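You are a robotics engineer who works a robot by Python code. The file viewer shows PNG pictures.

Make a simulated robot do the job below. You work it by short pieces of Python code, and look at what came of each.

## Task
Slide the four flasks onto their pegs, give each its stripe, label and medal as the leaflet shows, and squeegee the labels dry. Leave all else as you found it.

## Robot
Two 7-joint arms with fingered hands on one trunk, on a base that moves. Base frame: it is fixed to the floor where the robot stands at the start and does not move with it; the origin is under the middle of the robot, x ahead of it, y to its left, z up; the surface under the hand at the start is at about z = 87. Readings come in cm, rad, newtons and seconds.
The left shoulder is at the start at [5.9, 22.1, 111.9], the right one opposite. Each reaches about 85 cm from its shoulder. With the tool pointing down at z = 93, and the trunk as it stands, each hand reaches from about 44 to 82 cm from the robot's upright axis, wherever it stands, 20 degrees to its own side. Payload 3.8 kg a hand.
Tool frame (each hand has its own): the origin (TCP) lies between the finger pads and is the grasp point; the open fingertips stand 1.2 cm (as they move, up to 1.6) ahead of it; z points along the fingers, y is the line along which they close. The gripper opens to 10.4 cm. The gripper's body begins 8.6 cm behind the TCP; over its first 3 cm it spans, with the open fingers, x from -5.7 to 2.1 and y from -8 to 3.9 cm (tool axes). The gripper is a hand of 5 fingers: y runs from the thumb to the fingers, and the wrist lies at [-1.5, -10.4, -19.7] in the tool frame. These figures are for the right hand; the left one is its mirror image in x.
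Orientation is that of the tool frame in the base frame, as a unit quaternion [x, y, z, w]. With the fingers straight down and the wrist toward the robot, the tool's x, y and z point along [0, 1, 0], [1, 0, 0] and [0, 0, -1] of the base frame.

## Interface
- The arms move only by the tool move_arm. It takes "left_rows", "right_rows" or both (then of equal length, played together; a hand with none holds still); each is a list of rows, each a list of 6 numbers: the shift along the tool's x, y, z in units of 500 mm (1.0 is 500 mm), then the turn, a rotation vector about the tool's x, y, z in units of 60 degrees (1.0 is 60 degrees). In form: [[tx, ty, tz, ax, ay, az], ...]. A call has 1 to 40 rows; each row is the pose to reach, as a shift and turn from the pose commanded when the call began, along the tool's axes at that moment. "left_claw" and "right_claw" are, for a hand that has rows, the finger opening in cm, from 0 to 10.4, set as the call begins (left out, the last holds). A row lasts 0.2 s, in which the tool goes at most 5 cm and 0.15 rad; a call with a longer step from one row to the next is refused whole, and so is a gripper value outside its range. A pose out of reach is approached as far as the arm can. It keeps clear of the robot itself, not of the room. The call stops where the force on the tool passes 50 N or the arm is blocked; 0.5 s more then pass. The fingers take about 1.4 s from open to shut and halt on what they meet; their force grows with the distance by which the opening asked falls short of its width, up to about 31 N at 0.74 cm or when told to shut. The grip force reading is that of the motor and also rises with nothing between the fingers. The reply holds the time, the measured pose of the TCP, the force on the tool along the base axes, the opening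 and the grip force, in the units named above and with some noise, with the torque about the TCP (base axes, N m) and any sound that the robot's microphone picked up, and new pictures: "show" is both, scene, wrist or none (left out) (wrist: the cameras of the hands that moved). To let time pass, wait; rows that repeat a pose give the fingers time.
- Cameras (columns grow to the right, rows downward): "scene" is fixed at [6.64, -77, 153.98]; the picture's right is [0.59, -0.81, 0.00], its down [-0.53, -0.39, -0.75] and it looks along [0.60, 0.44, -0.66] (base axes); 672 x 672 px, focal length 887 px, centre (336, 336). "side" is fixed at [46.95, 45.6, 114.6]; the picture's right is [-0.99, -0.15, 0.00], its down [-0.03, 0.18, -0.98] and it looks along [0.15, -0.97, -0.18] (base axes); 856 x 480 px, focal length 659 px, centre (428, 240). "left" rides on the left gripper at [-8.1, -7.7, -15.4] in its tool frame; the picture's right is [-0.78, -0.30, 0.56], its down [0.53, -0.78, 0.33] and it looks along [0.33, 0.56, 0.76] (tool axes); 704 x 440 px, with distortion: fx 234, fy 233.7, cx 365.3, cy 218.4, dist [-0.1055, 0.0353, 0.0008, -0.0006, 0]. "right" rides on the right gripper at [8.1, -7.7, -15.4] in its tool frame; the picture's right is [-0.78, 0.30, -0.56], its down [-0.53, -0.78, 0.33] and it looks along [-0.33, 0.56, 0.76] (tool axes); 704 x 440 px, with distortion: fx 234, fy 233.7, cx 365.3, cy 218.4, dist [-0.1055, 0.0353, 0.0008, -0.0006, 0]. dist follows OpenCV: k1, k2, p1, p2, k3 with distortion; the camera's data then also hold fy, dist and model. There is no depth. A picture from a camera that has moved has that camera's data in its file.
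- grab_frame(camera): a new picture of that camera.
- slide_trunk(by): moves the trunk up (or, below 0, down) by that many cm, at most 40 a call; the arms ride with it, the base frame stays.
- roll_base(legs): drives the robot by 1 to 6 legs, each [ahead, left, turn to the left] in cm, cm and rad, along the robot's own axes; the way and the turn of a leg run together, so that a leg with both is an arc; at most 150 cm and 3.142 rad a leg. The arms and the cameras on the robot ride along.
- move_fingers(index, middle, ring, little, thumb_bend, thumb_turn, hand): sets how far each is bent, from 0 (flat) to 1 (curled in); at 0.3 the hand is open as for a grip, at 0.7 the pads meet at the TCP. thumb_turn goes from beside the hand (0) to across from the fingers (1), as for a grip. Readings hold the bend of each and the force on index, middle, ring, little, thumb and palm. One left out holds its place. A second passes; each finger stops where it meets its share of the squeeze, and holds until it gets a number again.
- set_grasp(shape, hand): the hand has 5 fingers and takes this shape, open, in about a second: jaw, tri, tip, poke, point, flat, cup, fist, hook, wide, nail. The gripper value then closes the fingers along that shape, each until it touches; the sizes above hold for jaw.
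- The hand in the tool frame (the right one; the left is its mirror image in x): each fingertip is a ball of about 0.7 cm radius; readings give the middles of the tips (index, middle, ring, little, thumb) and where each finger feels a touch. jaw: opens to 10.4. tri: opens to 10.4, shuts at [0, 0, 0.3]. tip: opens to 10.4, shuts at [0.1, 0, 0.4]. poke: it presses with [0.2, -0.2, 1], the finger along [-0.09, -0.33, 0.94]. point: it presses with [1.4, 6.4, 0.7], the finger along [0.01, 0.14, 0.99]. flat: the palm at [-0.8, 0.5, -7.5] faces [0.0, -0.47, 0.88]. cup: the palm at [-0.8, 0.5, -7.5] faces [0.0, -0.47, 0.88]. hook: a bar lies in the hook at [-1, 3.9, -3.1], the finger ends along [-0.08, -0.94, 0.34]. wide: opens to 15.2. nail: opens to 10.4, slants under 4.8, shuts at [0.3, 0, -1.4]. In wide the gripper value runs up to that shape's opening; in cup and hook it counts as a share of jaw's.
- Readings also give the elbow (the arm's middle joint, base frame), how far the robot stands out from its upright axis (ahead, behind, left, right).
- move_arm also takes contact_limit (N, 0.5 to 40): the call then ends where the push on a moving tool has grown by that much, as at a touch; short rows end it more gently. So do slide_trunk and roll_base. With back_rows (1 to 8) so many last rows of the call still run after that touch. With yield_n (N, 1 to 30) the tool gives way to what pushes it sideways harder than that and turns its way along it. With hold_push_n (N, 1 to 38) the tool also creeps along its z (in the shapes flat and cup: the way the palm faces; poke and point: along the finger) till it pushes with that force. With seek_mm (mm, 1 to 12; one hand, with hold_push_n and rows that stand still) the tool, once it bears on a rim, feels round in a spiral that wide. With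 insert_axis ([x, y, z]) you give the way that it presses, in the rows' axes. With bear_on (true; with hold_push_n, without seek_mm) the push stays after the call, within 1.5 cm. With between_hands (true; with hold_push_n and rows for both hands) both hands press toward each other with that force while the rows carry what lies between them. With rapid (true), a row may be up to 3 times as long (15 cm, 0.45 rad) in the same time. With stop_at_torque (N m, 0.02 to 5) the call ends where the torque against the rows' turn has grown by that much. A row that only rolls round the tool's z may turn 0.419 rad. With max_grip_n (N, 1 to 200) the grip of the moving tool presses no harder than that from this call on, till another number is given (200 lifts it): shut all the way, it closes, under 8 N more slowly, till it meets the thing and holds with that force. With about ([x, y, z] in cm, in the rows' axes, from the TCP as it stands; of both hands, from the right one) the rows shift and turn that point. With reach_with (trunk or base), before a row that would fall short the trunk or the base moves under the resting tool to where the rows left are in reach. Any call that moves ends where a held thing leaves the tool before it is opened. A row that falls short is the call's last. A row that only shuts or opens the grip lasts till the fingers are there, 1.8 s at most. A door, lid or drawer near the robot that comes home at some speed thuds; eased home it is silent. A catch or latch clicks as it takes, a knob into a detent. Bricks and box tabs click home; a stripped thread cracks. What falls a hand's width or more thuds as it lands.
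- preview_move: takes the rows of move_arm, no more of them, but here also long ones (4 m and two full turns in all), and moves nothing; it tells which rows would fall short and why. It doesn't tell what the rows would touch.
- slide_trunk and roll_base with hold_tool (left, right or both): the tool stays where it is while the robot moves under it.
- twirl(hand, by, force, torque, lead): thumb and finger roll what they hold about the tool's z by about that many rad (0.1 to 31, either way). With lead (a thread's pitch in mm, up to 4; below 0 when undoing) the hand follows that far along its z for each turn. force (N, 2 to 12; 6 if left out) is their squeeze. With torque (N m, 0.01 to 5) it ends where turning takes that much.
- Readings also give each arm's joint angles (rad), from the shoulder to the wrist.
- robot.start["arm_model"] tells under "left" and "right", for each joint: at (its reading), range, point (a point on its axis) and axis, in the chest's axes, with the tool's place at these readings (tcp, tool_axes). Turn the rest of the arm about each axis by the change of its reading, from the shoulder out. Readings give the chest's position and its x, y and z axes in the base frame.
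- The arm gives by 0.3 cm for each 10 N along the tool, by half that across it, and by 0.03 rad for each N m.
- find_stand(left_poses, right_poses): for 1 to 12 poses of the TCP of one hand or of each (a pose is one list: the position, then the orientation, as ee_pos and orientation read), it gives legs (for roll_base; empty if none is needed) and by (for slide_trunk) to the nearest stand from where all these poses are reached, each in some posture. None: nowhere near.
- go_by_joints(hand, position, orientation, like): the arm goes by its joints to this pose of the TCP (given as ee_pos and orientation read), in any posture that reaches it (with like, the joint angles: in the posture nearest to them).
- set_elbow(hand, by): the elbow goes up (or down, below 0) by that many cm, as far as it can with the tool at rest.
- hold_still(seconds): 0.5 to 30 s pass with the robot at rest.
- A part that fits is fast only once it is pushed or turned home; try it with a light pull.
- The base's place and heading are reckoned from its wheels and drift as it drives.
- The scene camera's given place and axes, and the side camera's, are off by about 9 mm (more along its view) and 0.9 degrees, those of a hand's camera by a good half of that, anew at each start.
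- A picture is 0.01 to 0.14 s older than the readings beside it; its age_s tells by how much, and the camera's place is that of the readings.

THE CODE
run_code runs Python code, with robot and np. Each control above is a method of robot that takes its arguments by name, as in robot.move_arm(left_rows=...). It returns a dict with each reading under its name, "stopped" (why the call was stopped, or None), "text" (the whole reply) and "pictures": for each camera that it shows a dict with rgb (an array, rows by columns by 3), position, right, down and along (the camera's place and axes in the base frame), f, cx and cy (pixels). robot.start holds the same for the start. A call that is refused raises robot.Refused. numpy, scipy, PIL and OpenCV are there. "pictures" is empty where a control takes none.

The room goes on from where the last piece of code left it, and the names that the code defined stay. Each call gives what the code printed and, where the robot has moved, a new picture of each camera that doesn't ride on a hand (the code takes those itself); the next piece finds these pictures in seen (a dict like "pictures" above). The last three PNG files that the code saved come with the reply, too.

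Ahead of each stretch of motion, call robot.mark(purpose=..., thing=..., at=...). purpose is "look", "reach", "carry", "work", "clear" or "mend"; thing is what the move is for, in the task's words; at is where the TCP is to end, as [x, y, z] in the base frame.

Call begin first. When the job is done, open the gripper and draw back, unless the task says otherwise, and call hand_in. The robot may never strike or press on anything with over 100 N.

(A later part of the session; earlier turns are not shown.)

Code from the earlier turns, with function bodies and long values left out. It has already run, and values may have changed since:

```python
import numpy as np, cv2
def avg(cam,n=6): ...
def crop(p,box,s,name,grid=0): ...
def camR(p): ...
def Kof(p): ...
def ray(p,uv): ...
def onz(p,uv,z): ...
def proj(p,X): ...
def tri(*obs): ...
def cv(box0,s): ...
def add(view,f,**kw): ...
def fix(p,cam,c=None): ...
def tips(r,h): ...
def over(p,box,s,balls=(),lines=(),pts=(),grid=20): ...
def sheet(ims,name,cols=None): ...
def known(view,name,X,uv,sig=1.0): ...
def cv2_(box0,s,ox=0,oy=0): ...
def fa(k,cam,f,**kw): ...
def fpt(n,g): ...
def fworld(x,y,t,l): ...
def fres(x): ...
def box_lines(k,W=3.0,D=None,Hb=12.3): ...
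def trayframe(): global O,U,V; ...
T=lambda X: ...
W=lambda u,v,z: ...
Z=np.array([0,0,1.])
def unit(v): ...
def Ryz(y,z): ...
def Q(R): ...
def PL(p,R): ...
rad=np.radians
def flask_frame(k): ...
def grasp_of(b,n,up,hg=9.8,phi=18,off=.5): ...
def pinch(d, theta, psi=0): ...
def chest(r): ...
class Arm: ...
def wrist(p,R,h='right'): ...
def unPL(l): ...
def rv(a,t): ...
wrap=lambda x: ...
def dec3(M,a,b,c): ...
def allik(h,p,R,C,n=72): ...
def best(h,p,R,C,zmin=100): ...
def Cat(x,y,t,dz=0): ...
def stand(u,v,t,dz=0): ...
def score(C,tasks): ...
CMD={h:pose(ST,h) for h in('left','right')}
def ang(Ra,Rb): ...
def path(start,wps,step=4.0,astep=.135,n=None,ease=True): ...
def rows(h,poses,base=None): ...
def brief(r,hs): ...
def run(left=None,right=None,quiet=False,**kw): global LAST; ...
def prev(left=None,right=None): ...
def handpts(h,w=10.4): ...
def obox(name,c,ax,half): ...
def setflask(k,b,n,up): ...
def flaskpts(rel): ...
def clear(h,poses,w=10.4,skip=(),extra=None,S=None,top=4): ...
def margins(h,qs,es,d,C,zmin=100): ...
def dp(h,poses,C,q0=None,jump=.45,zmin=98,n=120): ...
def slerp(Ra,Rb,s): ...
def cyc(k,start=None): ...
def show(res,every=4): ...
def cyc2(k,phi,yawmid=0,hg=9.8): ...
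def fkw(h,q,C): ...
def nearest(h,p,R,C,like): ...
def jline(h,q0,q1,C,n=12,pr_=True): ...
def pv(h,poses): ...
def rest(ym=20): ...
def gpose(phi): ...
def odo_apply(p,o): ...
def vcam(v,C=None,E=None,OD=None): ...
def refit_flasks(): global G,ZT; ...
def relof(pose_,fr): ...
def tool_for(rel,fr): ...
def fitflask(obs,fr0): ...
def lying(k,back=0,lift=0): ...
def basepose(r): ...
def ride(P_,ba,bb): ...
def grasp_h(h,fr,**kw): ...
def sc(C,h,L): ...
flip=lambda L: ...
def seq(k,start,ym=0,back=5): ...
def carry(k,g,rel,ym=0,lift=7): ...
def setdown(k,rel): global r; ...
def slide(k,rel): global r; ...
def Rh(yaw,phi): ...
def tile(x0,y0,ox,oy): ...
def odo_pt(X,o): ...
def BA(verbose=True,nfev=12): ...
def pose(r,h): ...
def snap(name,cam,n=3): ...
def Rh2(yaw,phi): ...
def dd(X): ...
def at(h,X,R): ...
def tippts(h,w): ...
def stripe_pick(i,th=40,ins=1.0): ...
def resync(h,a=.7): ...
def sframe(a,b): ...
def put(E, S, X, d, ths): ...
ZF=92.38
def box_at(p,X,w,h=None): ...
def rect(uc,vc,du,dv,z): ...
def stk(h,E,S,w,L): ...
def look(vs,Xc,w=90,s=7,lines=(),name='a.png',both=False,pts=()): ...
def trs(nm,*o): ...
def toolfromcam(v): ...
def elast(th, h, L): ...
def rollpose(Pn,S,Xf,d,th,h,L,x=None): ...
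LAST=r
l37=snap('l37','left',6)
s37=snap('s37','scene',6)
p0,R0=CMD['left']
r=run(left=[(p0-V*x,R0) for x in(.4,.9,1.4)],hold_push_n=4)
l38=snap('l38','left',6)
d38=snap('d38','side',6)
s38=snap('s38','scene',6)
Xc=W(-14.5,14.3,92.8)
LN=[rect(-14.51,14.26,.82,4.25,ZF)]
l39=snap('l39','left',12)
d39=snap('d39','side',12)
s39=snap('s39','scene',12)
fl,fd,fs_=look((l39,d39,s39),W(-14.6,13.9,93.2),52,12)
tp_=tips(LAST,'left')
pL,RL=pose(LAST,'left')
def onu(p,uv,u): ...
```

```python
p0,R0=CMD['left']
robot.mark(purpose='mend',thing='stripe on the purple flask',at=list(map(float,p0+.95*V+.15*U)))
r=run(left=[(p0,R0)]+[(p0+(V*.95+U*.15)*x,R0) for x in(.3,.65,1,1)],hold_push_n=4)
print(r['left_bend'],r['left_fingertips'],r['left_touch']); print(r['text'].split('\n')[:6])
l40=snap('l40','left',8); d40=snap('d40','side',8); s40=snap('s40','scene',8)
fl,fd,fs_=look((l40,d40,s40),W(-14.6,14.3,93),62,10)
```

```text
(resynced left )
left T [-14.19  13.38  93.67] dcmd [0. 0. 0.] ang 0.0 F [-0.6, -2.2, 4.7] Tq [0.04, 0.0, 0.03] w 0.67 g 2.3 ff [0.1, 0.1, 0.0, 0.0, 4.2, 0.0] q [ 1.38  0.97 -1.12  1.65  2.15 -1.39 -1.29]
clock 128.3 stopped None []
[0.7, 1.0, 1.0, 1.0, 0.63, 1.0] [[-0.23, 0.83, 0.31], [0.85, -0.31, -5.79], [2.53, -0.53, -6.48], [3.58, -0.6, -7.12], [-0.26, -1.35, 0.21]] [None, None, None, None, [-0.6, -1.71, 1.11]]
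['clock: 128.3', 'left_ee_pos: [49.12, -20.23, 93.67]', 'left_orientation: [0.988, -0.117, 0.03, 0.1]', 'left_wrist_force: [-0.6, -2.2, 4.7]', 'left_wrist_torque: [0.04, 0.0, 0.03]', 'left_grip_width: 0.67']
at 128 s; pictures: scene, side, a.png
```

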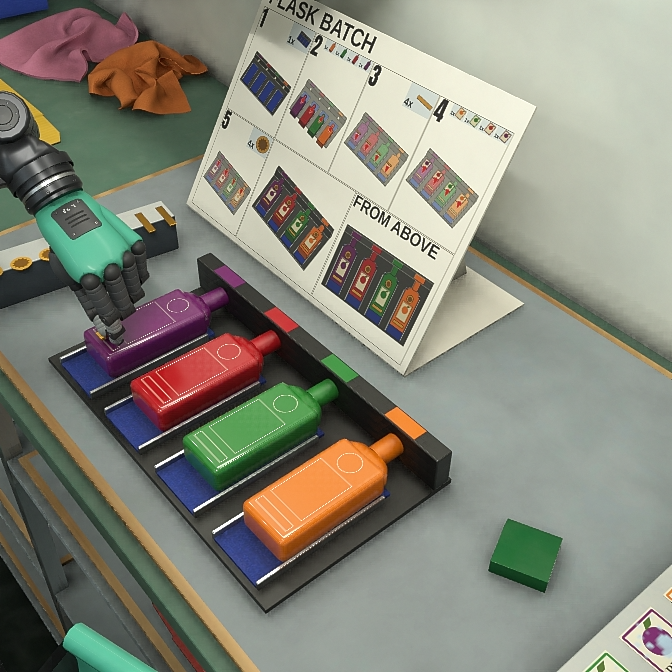

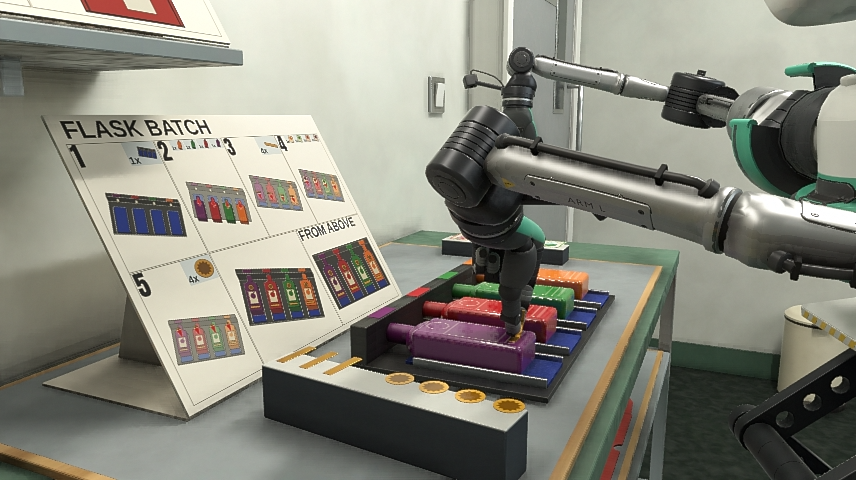

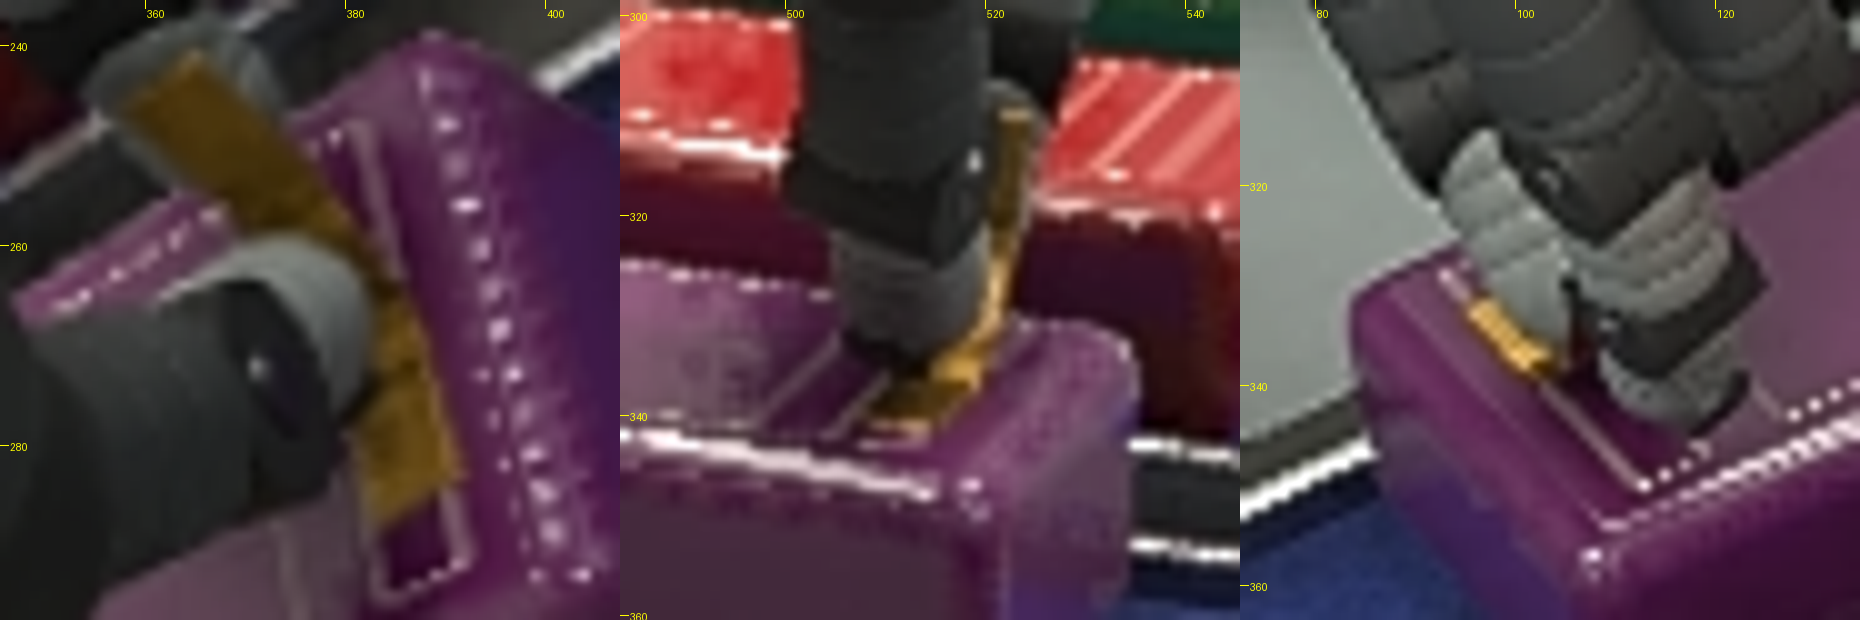

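```python
p0,R0=CMD['left']
r=run(left=[(p0+.6*Z-.3*V-.2*U,R0)])
print(r['left_bend'],r['left_fingertips'],r['left_touch'])
l41=snap('l41','left',8); d41=snap('d41','side',8); s41=snap('s41','scene',8)
fl,fd,fs_=look((l41,d41,s41),W(-14.6,14.3,93),62,10)
```

```text
left T [-14.43  13.07  94.19] dcmd [-0.04  0.01 -0.08] ang 0.0 F [0.1, -0.2, -0.7] Tq [0.03, 0.02, 0.02] w 0.9 g 0.2 ff [0.0, 0.1, 0.1, 0.1, 0.2, 0.0] q [ 1.39  0.98 -1.11  1.67  2.15 -1.39 -1.27]
clock 129.0 stopped None []
Traceback (most recent call last):
  File "code99", line 4, in <module>
    print(r['left_bend'],r['left_fingertips'],r['left_touch'])
                                              ~^^^^^^^^^^^^^^
KeyError: 'left_touch'
at 129 s; pictures: scene, side
```

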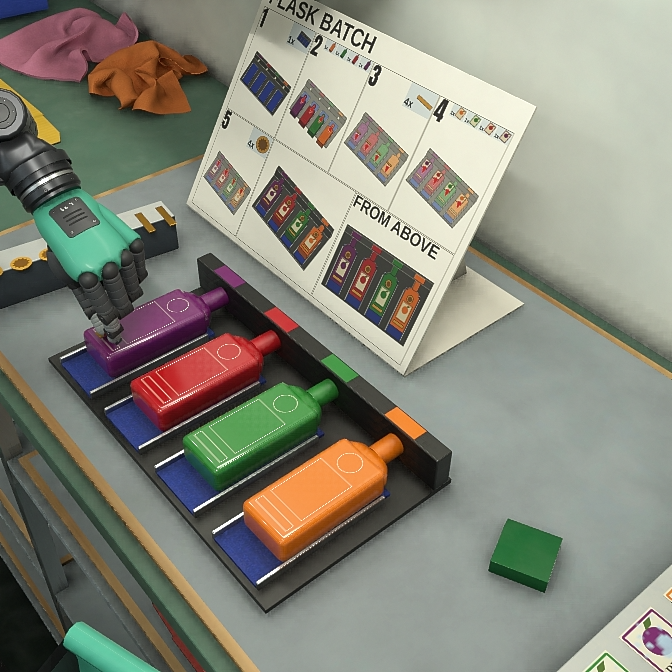

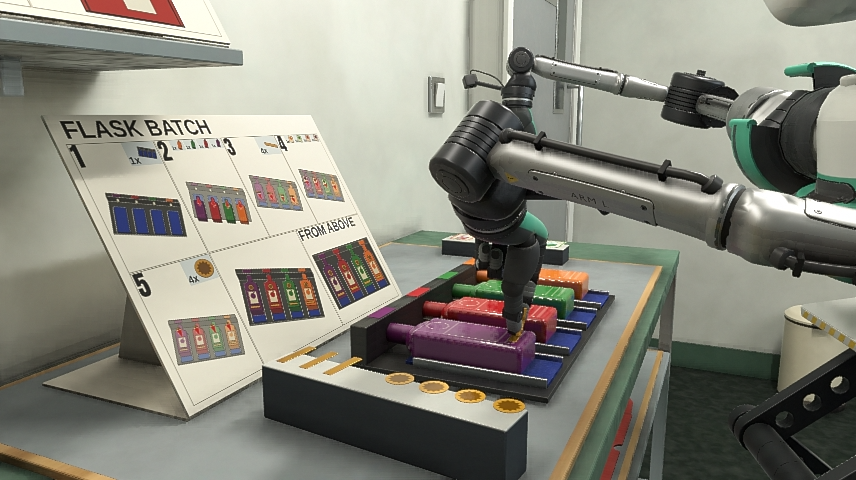

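```python
def fing(h,r=None):
    r=r or LAST; t=tips(r,h); print(r[h+'_bend'],'ix',r[h+'_fingertips'][0],'th',r[h+'_fingertips'][4],'touch',r.get(h+'_touch'),'T ix',T(t[0]).round(2),'T th',T(t[4]).round(2))
fing('left')
l41=snap('l41','left',8); d41=snap('d41','side',8); s41=snap('s41','scene',8)
fl,fd,fs_=look((l41,d41,s41),W(-14.6,14.3,93),62,10)
```

```text
[0.7, 1.0, 1.0, 1.0, 0.63, 1.0] ix [-0.23, 0.83, 0.31] th [-0.09, -1.61, 0.41] touch None T ix [-14.62  12.19  94.03] T th [-14.52  14.57  93.47]
at 129 s; pictures: a.png
```

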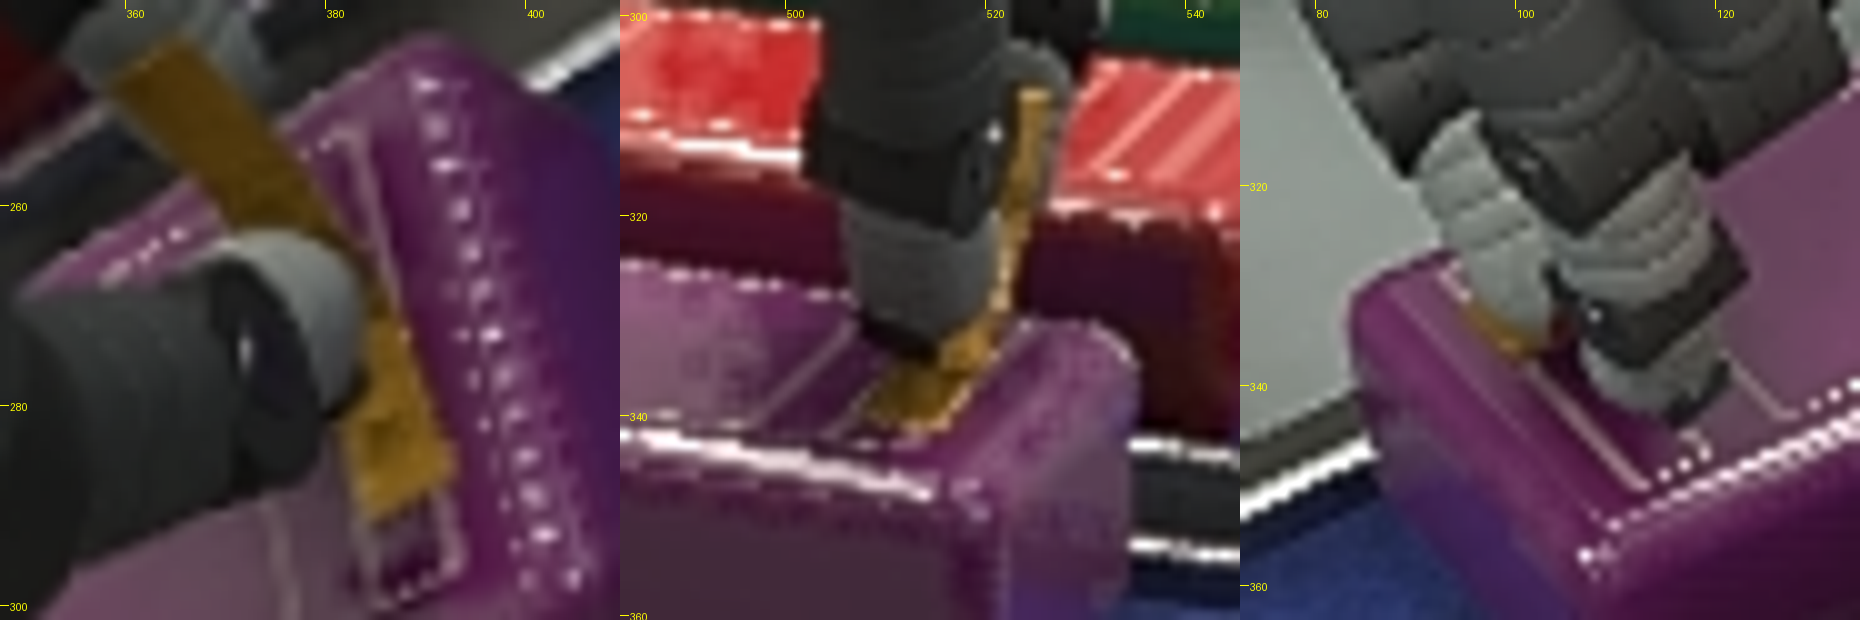

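```python
IX=np.array(LAST['left_fingertips'][0]); p0,R0=CMD['left']; I0=p0+R0@IX
ps=[]
for k,m in ((.4,.1),(.8,.4),(1,.75),(1,1)):
    R=rv(U,rad(18)*k)[0]@R0; I=I0+(-Z*.4+V*.95+U*.1)*m; ps.append((I-R@IX,R))
r=run(left=ps); fing('left')
l42=snap('l42','left',8); d42=snap('d42','side',8); s42=snap('s42','scene',8)
fl,fd,fs_=look((l42,d42,s42),W(-14.6,14.3,93),62,10)
```

```text
left T [-14.26  13.92  93.97] dcmd [ 0.03 -0.02 -0.16] ang 0.22 F [0.0, 0.5, 0.5] Tq [0.04, -0.01, 0.02] w 1.31 g 0.0 ff [0.1, 0.1, 0.1, 0.1, 0.1, 0.0] q [ 1.51  0.93 -1.19  1.76  1.89 -1.46 -1.1 ]
clock 130.2 stopped None []
[0.7, 1.0, 1.0, 1.0, 0.59, 1.0] ix [-0.23, 0.83, 0.31] th [-0.06, -2.18, 0.31] touch None T ix [-14.44  13.13  93.54] T th [-14.34  16.12  93.92]
at 130 s; pictures: scene, side, a.png
```

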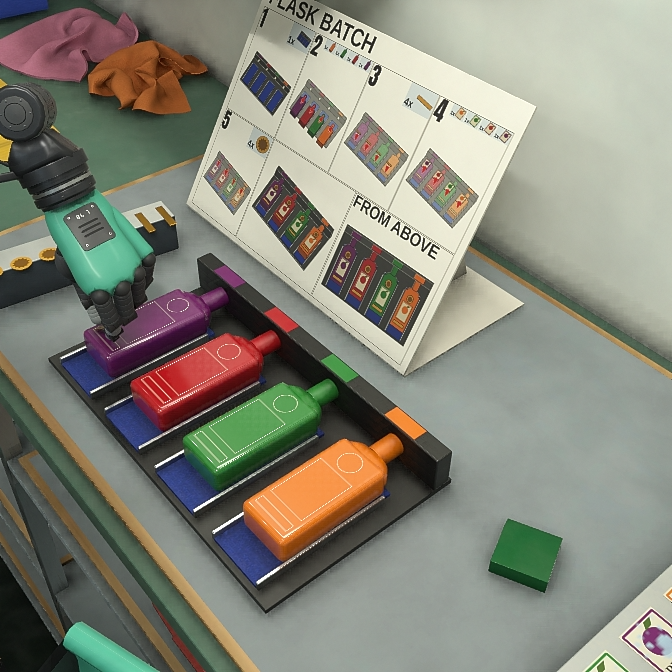

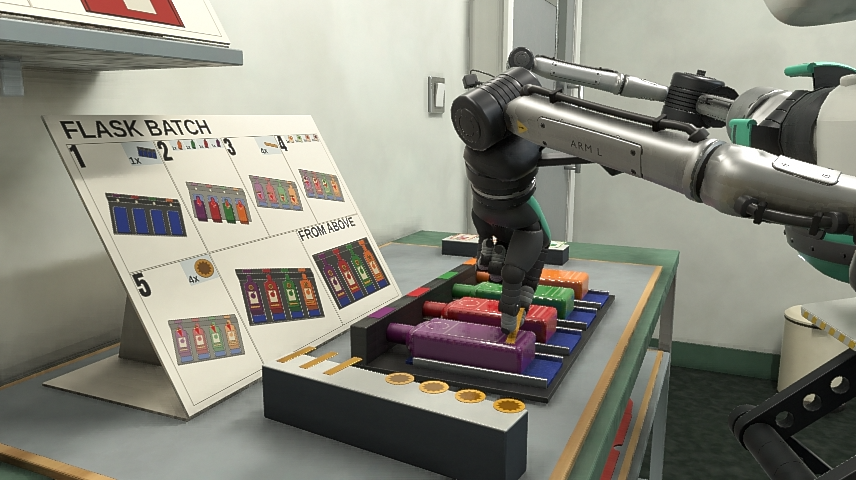

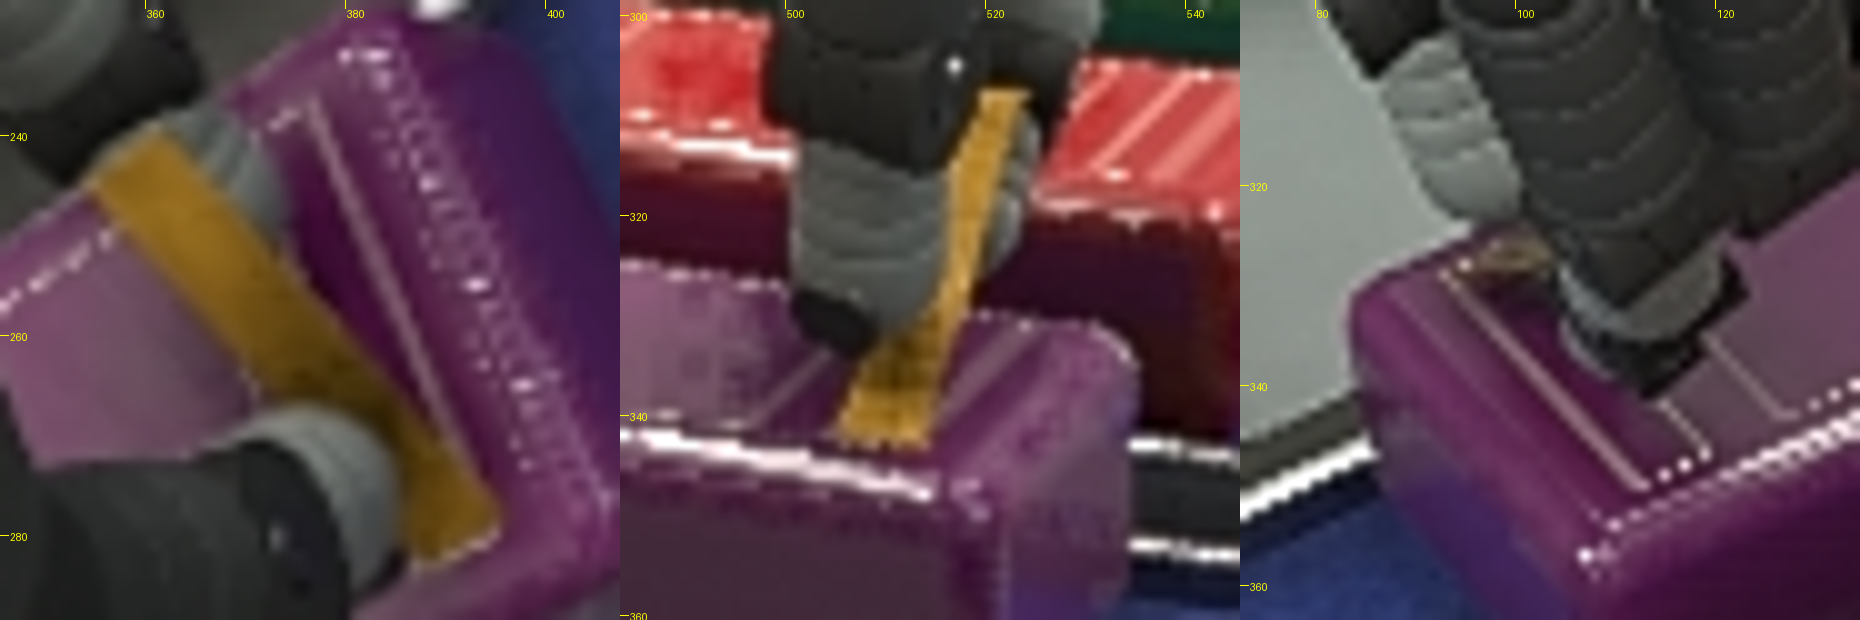

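```python
resync('left',1.); p0,R0=CMD['left']; I0=p0+R0@IX
ps=[]
for k,dv_,dz_ in ((.15,.15,.03),(.5,.1,.12),(.85,-.05,.2),(1,-.15,.17)):
    R=rv(U,-rad(18)*k)[0]@R0; I=I0+Z*dz_+V*dv_-U*.03*k; ps.append((I-R@IX,R))
robot.mark(purpose='work',thing='press the stripe onto the purple flask',at=list(map(float,ps[-1][0])))
r=run(left=ps); fing('left')
l43=snap('l43','left',8); d43=snap('d43','side',8); s43=snap('s43','scene',8)
fl,fd,fs_=look((l43,d43,s43),W(-14.6,14.3,93),62,10)
```

```text
left T [-14.27  13.89  93.95] dcmd [0.02 0.03 0.07] ang 0.19 F [0.8, 0.1, 0.3] Tq [0.01, 0.01, 0.0] w 1.22 g 0.2 ff [0.1, 0.0, 0.0, 0.0, 0.6, 0.0] q [ 1.38  0.98 -1.11  1.64  2.16 -1.4  -1.3 ]
clock 131.6 stopped None []
[0.7, 1.0, 1.0, 1.0, 0.6, 1.0] ix [-0.23, 0.83, 0.31] th [-0.08, -2.0, 0.21] touch [None, None, None, None, [-0.48, -2.29, 1.2]] T ix [-14.46  13.01  93.79] T th [-14.37  15.81  93.35]
at 132 s; pictures: scene, side, a.png
```

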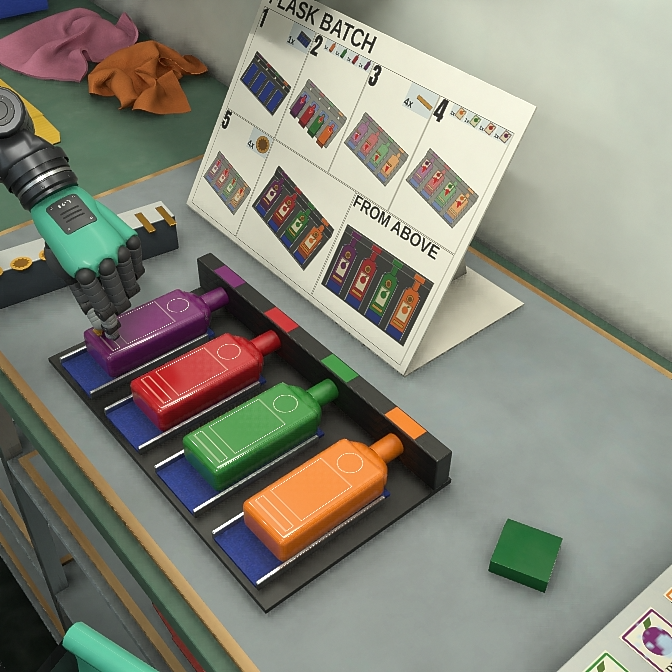

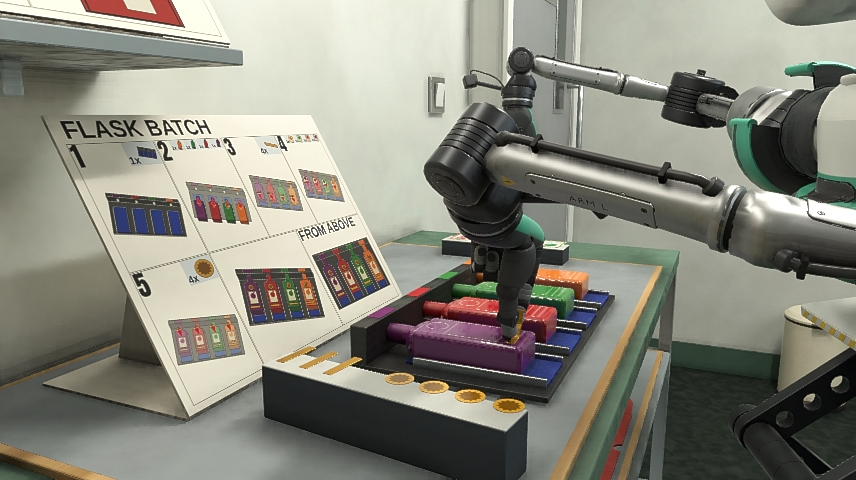

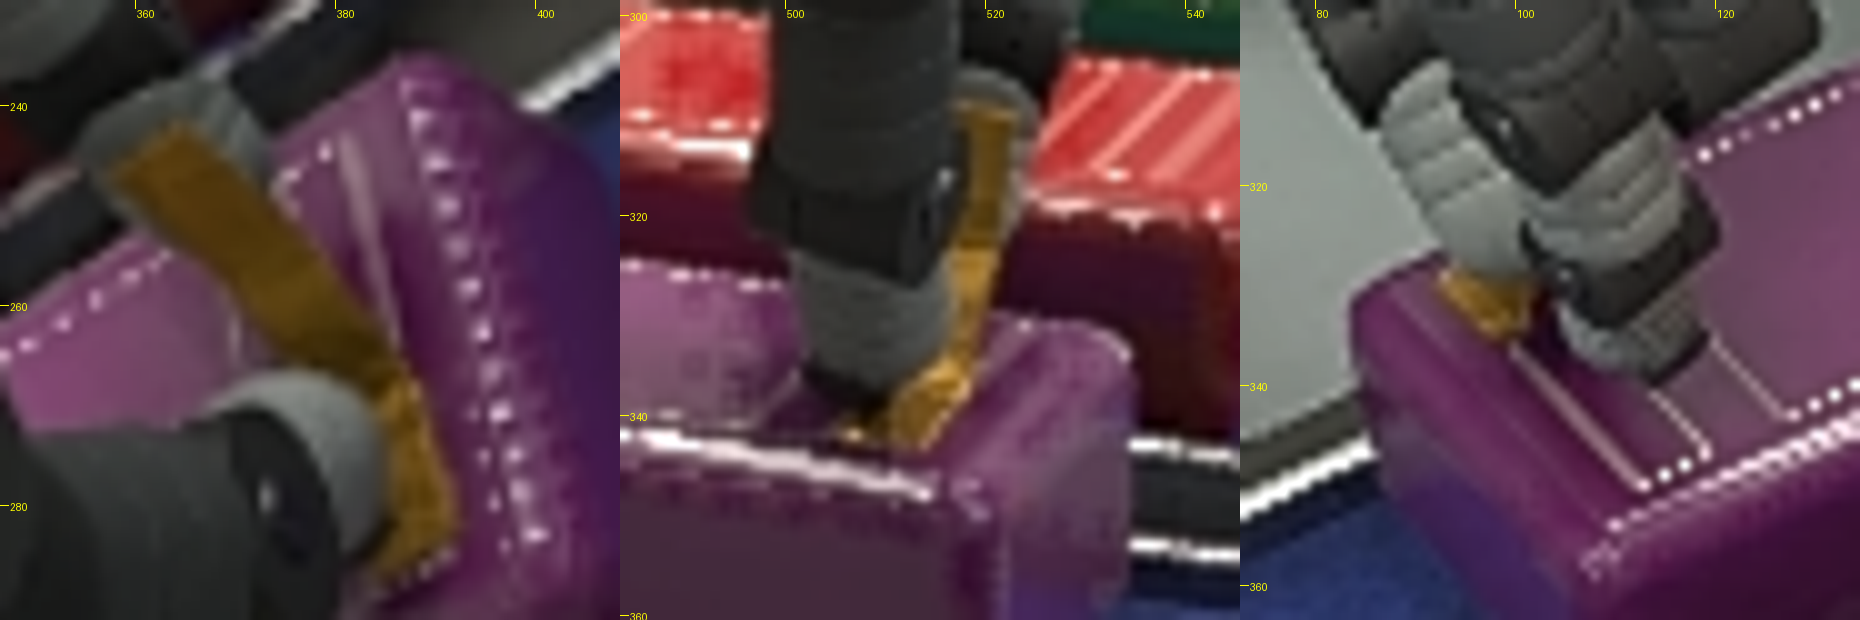

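```python
p0,R0=CMD['left']
r=run(left=[(p0+.2*V,R0),(p0+.22*V-.25*Z,R0)]); fing('left')
r=robot.move_fingers(index=.5,hand='left'); LAST=r; brief(r,['left']); fing('left')
l44=snap('l44','left',8); d44=snap('d44','side',8); s44=snap('s44','scene',8)
fl,fd,fs_=look((l44,d44,s44),W(-14.6,13.8,93),62,10)
```

```text
left T [-14.32  14.04  93.94] dcmd [-0.04 -0.03  0.31] ang 0.05 F [-1.1, -0.8, 5.3] Tq [0.11, 0.0, -0.03] w 1.37 g 2.1 ff [0.1, 0.0, 0.0, 0.0, 4.6, 0.0] q [ 1.38  0.98 -1.11  1.64  2.16 -1.4  -1.3 ]
clock 132.6 stopped None []
[0.7, 1.0, 1.0, 1.0, 0.59, 1.0] ix [-0.23, 0.83, 0.31] th [-0.01, -2.14, 0.24] touch [None, None, None, None, [-0.35, -2.48, 1.17]] T ix [-14.51  13.16  93.78] T th [-14.36  16.1   93.29]
left T [-14.34  14.06  93.89] dcmd [-0.05 -0.01  0.26] ang 0.11 F [-0.2, -0.2, 4.4] Tq [0.08, 0.01, 0.01] w 1.92 g 2.0 ff [0.0, 0.1, 0.0, 0.1, 4.4, 0.1] q [ 1.38  0.98 -1.11  1.64  2.16 -1.4  -1.3 ]
clock 134.0 stopped None []
[0.65, 1.0, 1.0, 1.0, 0.61, 1.0] ix [-0.53, 1.49, 0.28] th [-0.17, -1.94, 0.34] touch [None, None, None, None, [-0.54, -2.14, 1.18]] T ix [-14.81  12.53  93.86] T th [-14.52  15.89  93.17]
at 135 s; pictures: scene, side, a.png
```

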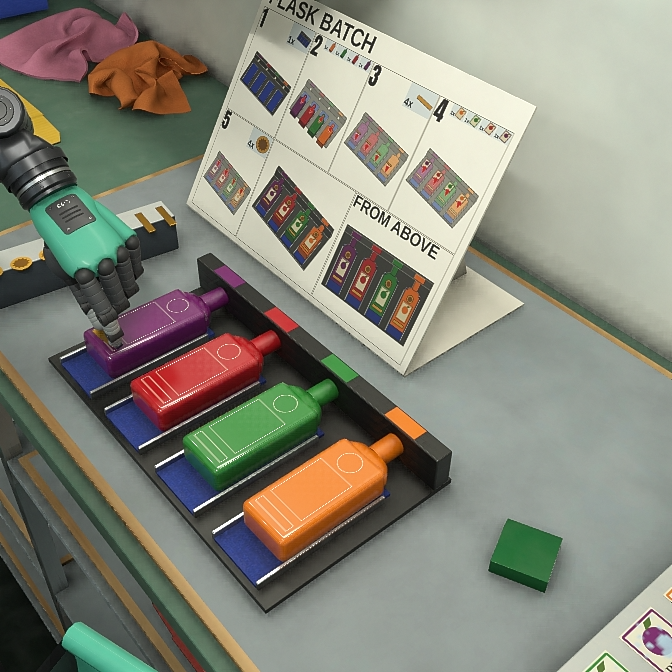

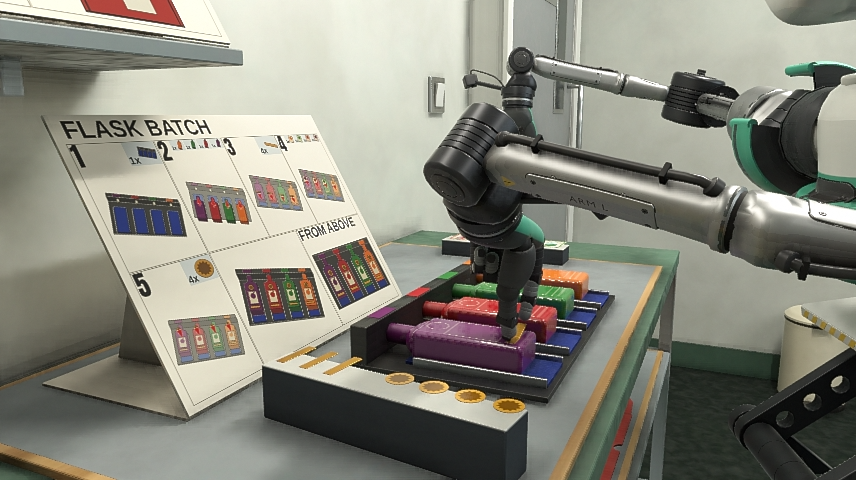

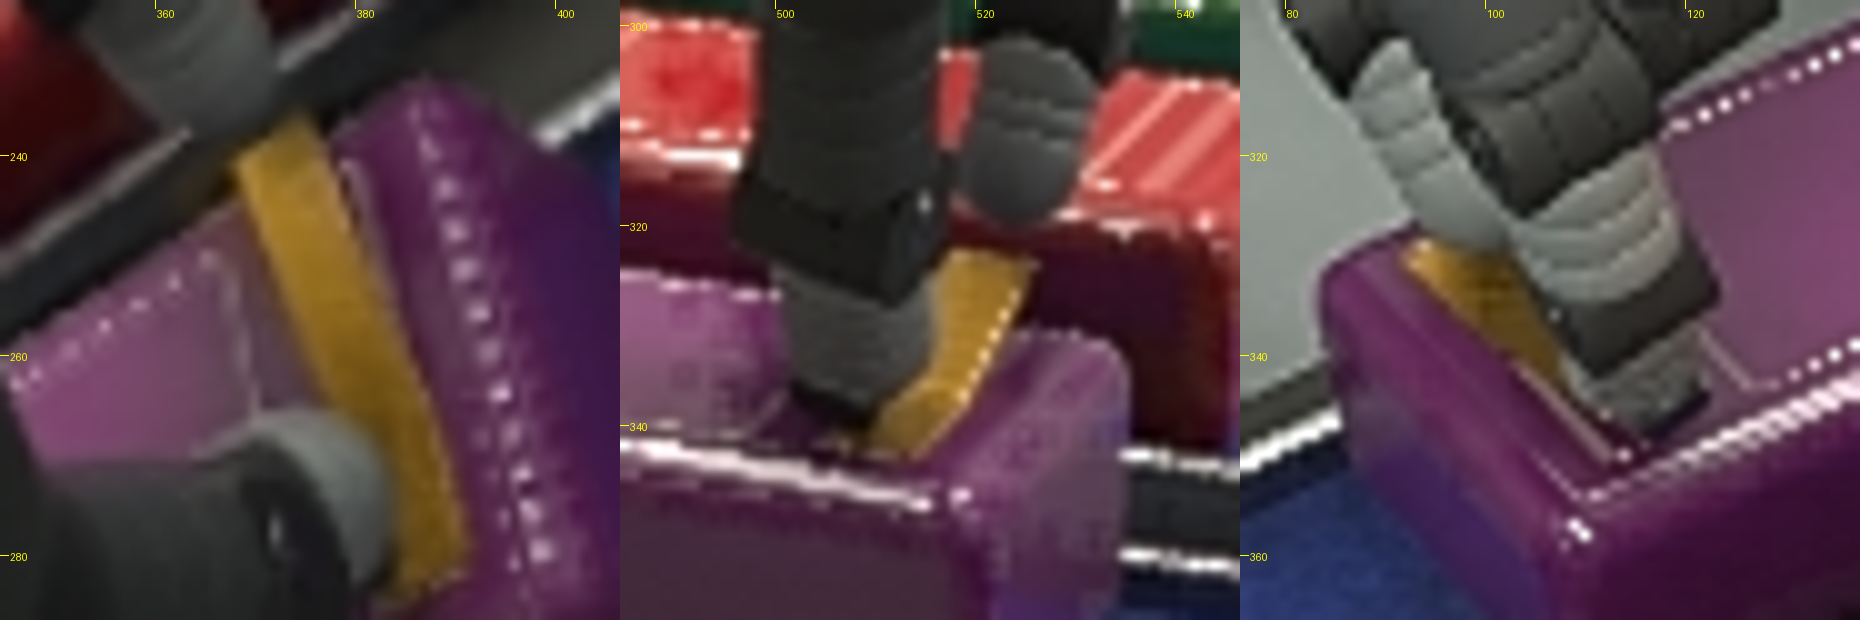

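```python
resync('left',1.); p0,R0=CMD['left']
r=run(left=[(p0,R0),(p0+.1*U,R0),(p0+.2*U,R0),(p0+.2*U,R0)],hold_push_n=9,max_grip_n=200); fing('left')
l45=snap('l45','left',8)
p0,R0=CMD['left']
r=run(left=[(p0+.6*Z,R0),(p0+.8*Z-.8*V,R0),(p0+.75*Z-1.6*V,R0)]); fing('left')
l46=snap('l46','left',8); d46=snap('d46','side',8); s46=snap('s46','scene',8)
fl0,fl,fd,fs_=look((l45,l46,d46,s46),W(-14.6,13.8,93),58,8)
```

```text
(resynced left )
left T [-14.27  14.06  94.  ] dcmd [0. 0. 0.] ang 0.0 F [-2.1, -0.9, 10.9] Tq [0.26, 0.02, 0.08] w 4.02 g 5.8 ff [0.0, 0.0, 0.1, 0.0, 11.3, 0.0] q [ 1.38  0.97 -1.11  1.64  2.15 -1.4  -1.3 ]
clock 136.2 stopped None []
[0.5, 1.0, 1.0, 1.0, 0.6, 1.0] ix [-0.51, 3.26, 0.34] th [-0.03, -2.21, 0.35] touch [None, None, None, None, [-0.4, -2.49, 1.19]] T ix [-14.68  10.77  94.24] T th [-14.32  16.16  93.23]
left T [-14.29  12.46  94.37] dcmd [-0.02  0.   -0.38] ang 0.11 F [-1.5, 0.4, 6.1] Tq [0.21, -0.02, 0.06] w 5.07 g 2.9 ff [0.0, 0.0, 0.0, 0.1, 6.0, 0.0] q [ 1.38  0.96 -1.11  1.67  2.14 -1.38 -1.26]
clock 137.2 stopped None []
[0.5, 1.0, 1.0, 1.0, 0.36, 1.0] ix [-0.51, 3.26, 0.34] th [0.26, -3.17, 0.57] touch [None, None, None, None, [-0.22, -3.86, 1.37]] T ix [-14.7    9.17  94.61] T th [-14.05  15.47  93.24]
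at 137 s; pictures: scene, side, a.png
```

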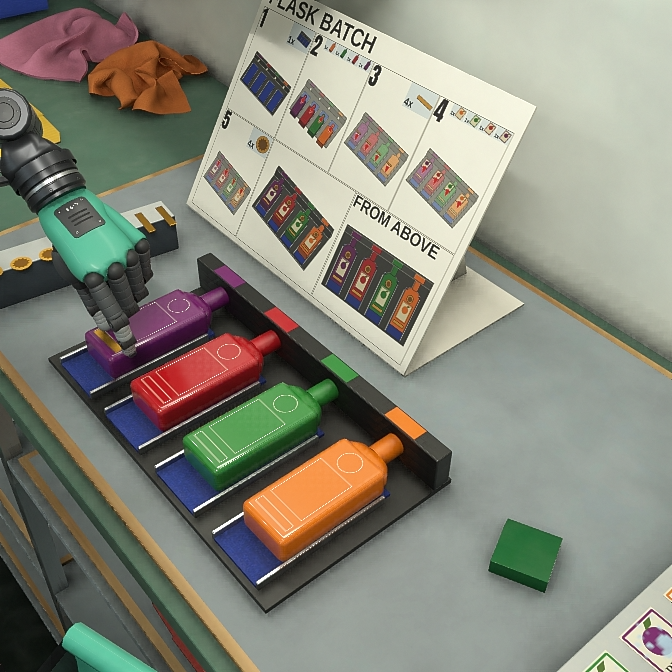

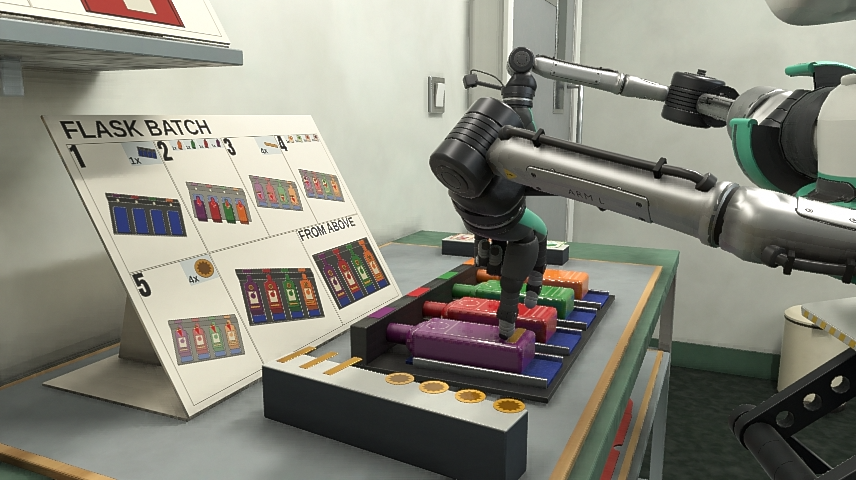

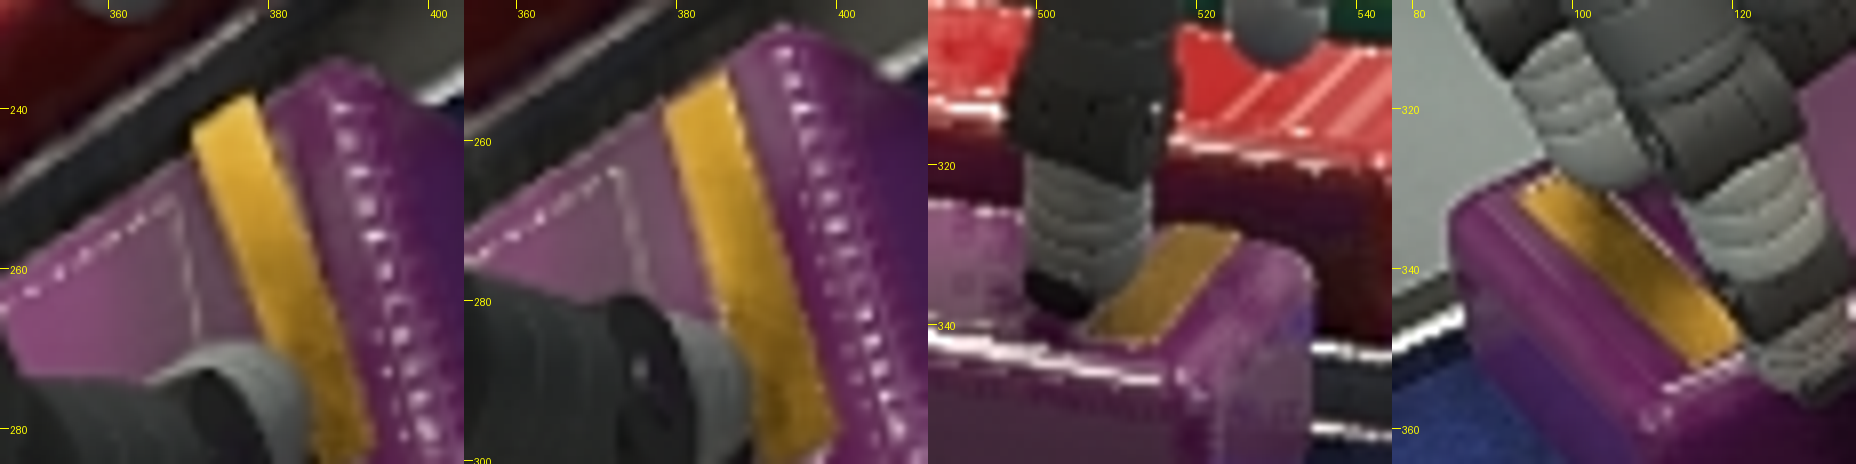

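```python
resync('left',1.); p0,R0=CMD['left']
r=run(left=[(p0+.6*Z+.2*V,R0),(p0+1.2*Z+.2*V,R0)]); fing('left')
l47=snap('l47','left',10); d47=snap('d47','side',10); s47=snap('s47','scene',10)
fl,fd,fs_=look((l47,d47,s47),W(-14.5,14.2,92.6),56,11,lines=[rect(-14.51,14.26,.82,4.25,ZF)],both=True)
```

```text
left T [-13.99  12.64  95.38] dcmd [ 0.29 -0.09 -0.19] ang 0.34 F [0.1, 0.7, 1.0] Tq [-0.01, -0.02, 0.01] w 5.44 g 0.1 ff [0.0, 0.1, 0.1, 0.1, 0.0, 0.0] q [ 1.4   0.96 -1.09  1.66  2.15 -1.4  -1.25]
clock 138.2 stopped None []
[0.5, 1.0, 1.0, 1.0, 0.35, 1.0] ix [-0.51, 3.26, 0.34] th [0.31, -3.69, 0.51] touch None T ix [-14.4    9.36  95.64] T th [-13.72  16.18  94.19]
at 138 s; pictures: scene, side, a.png
```

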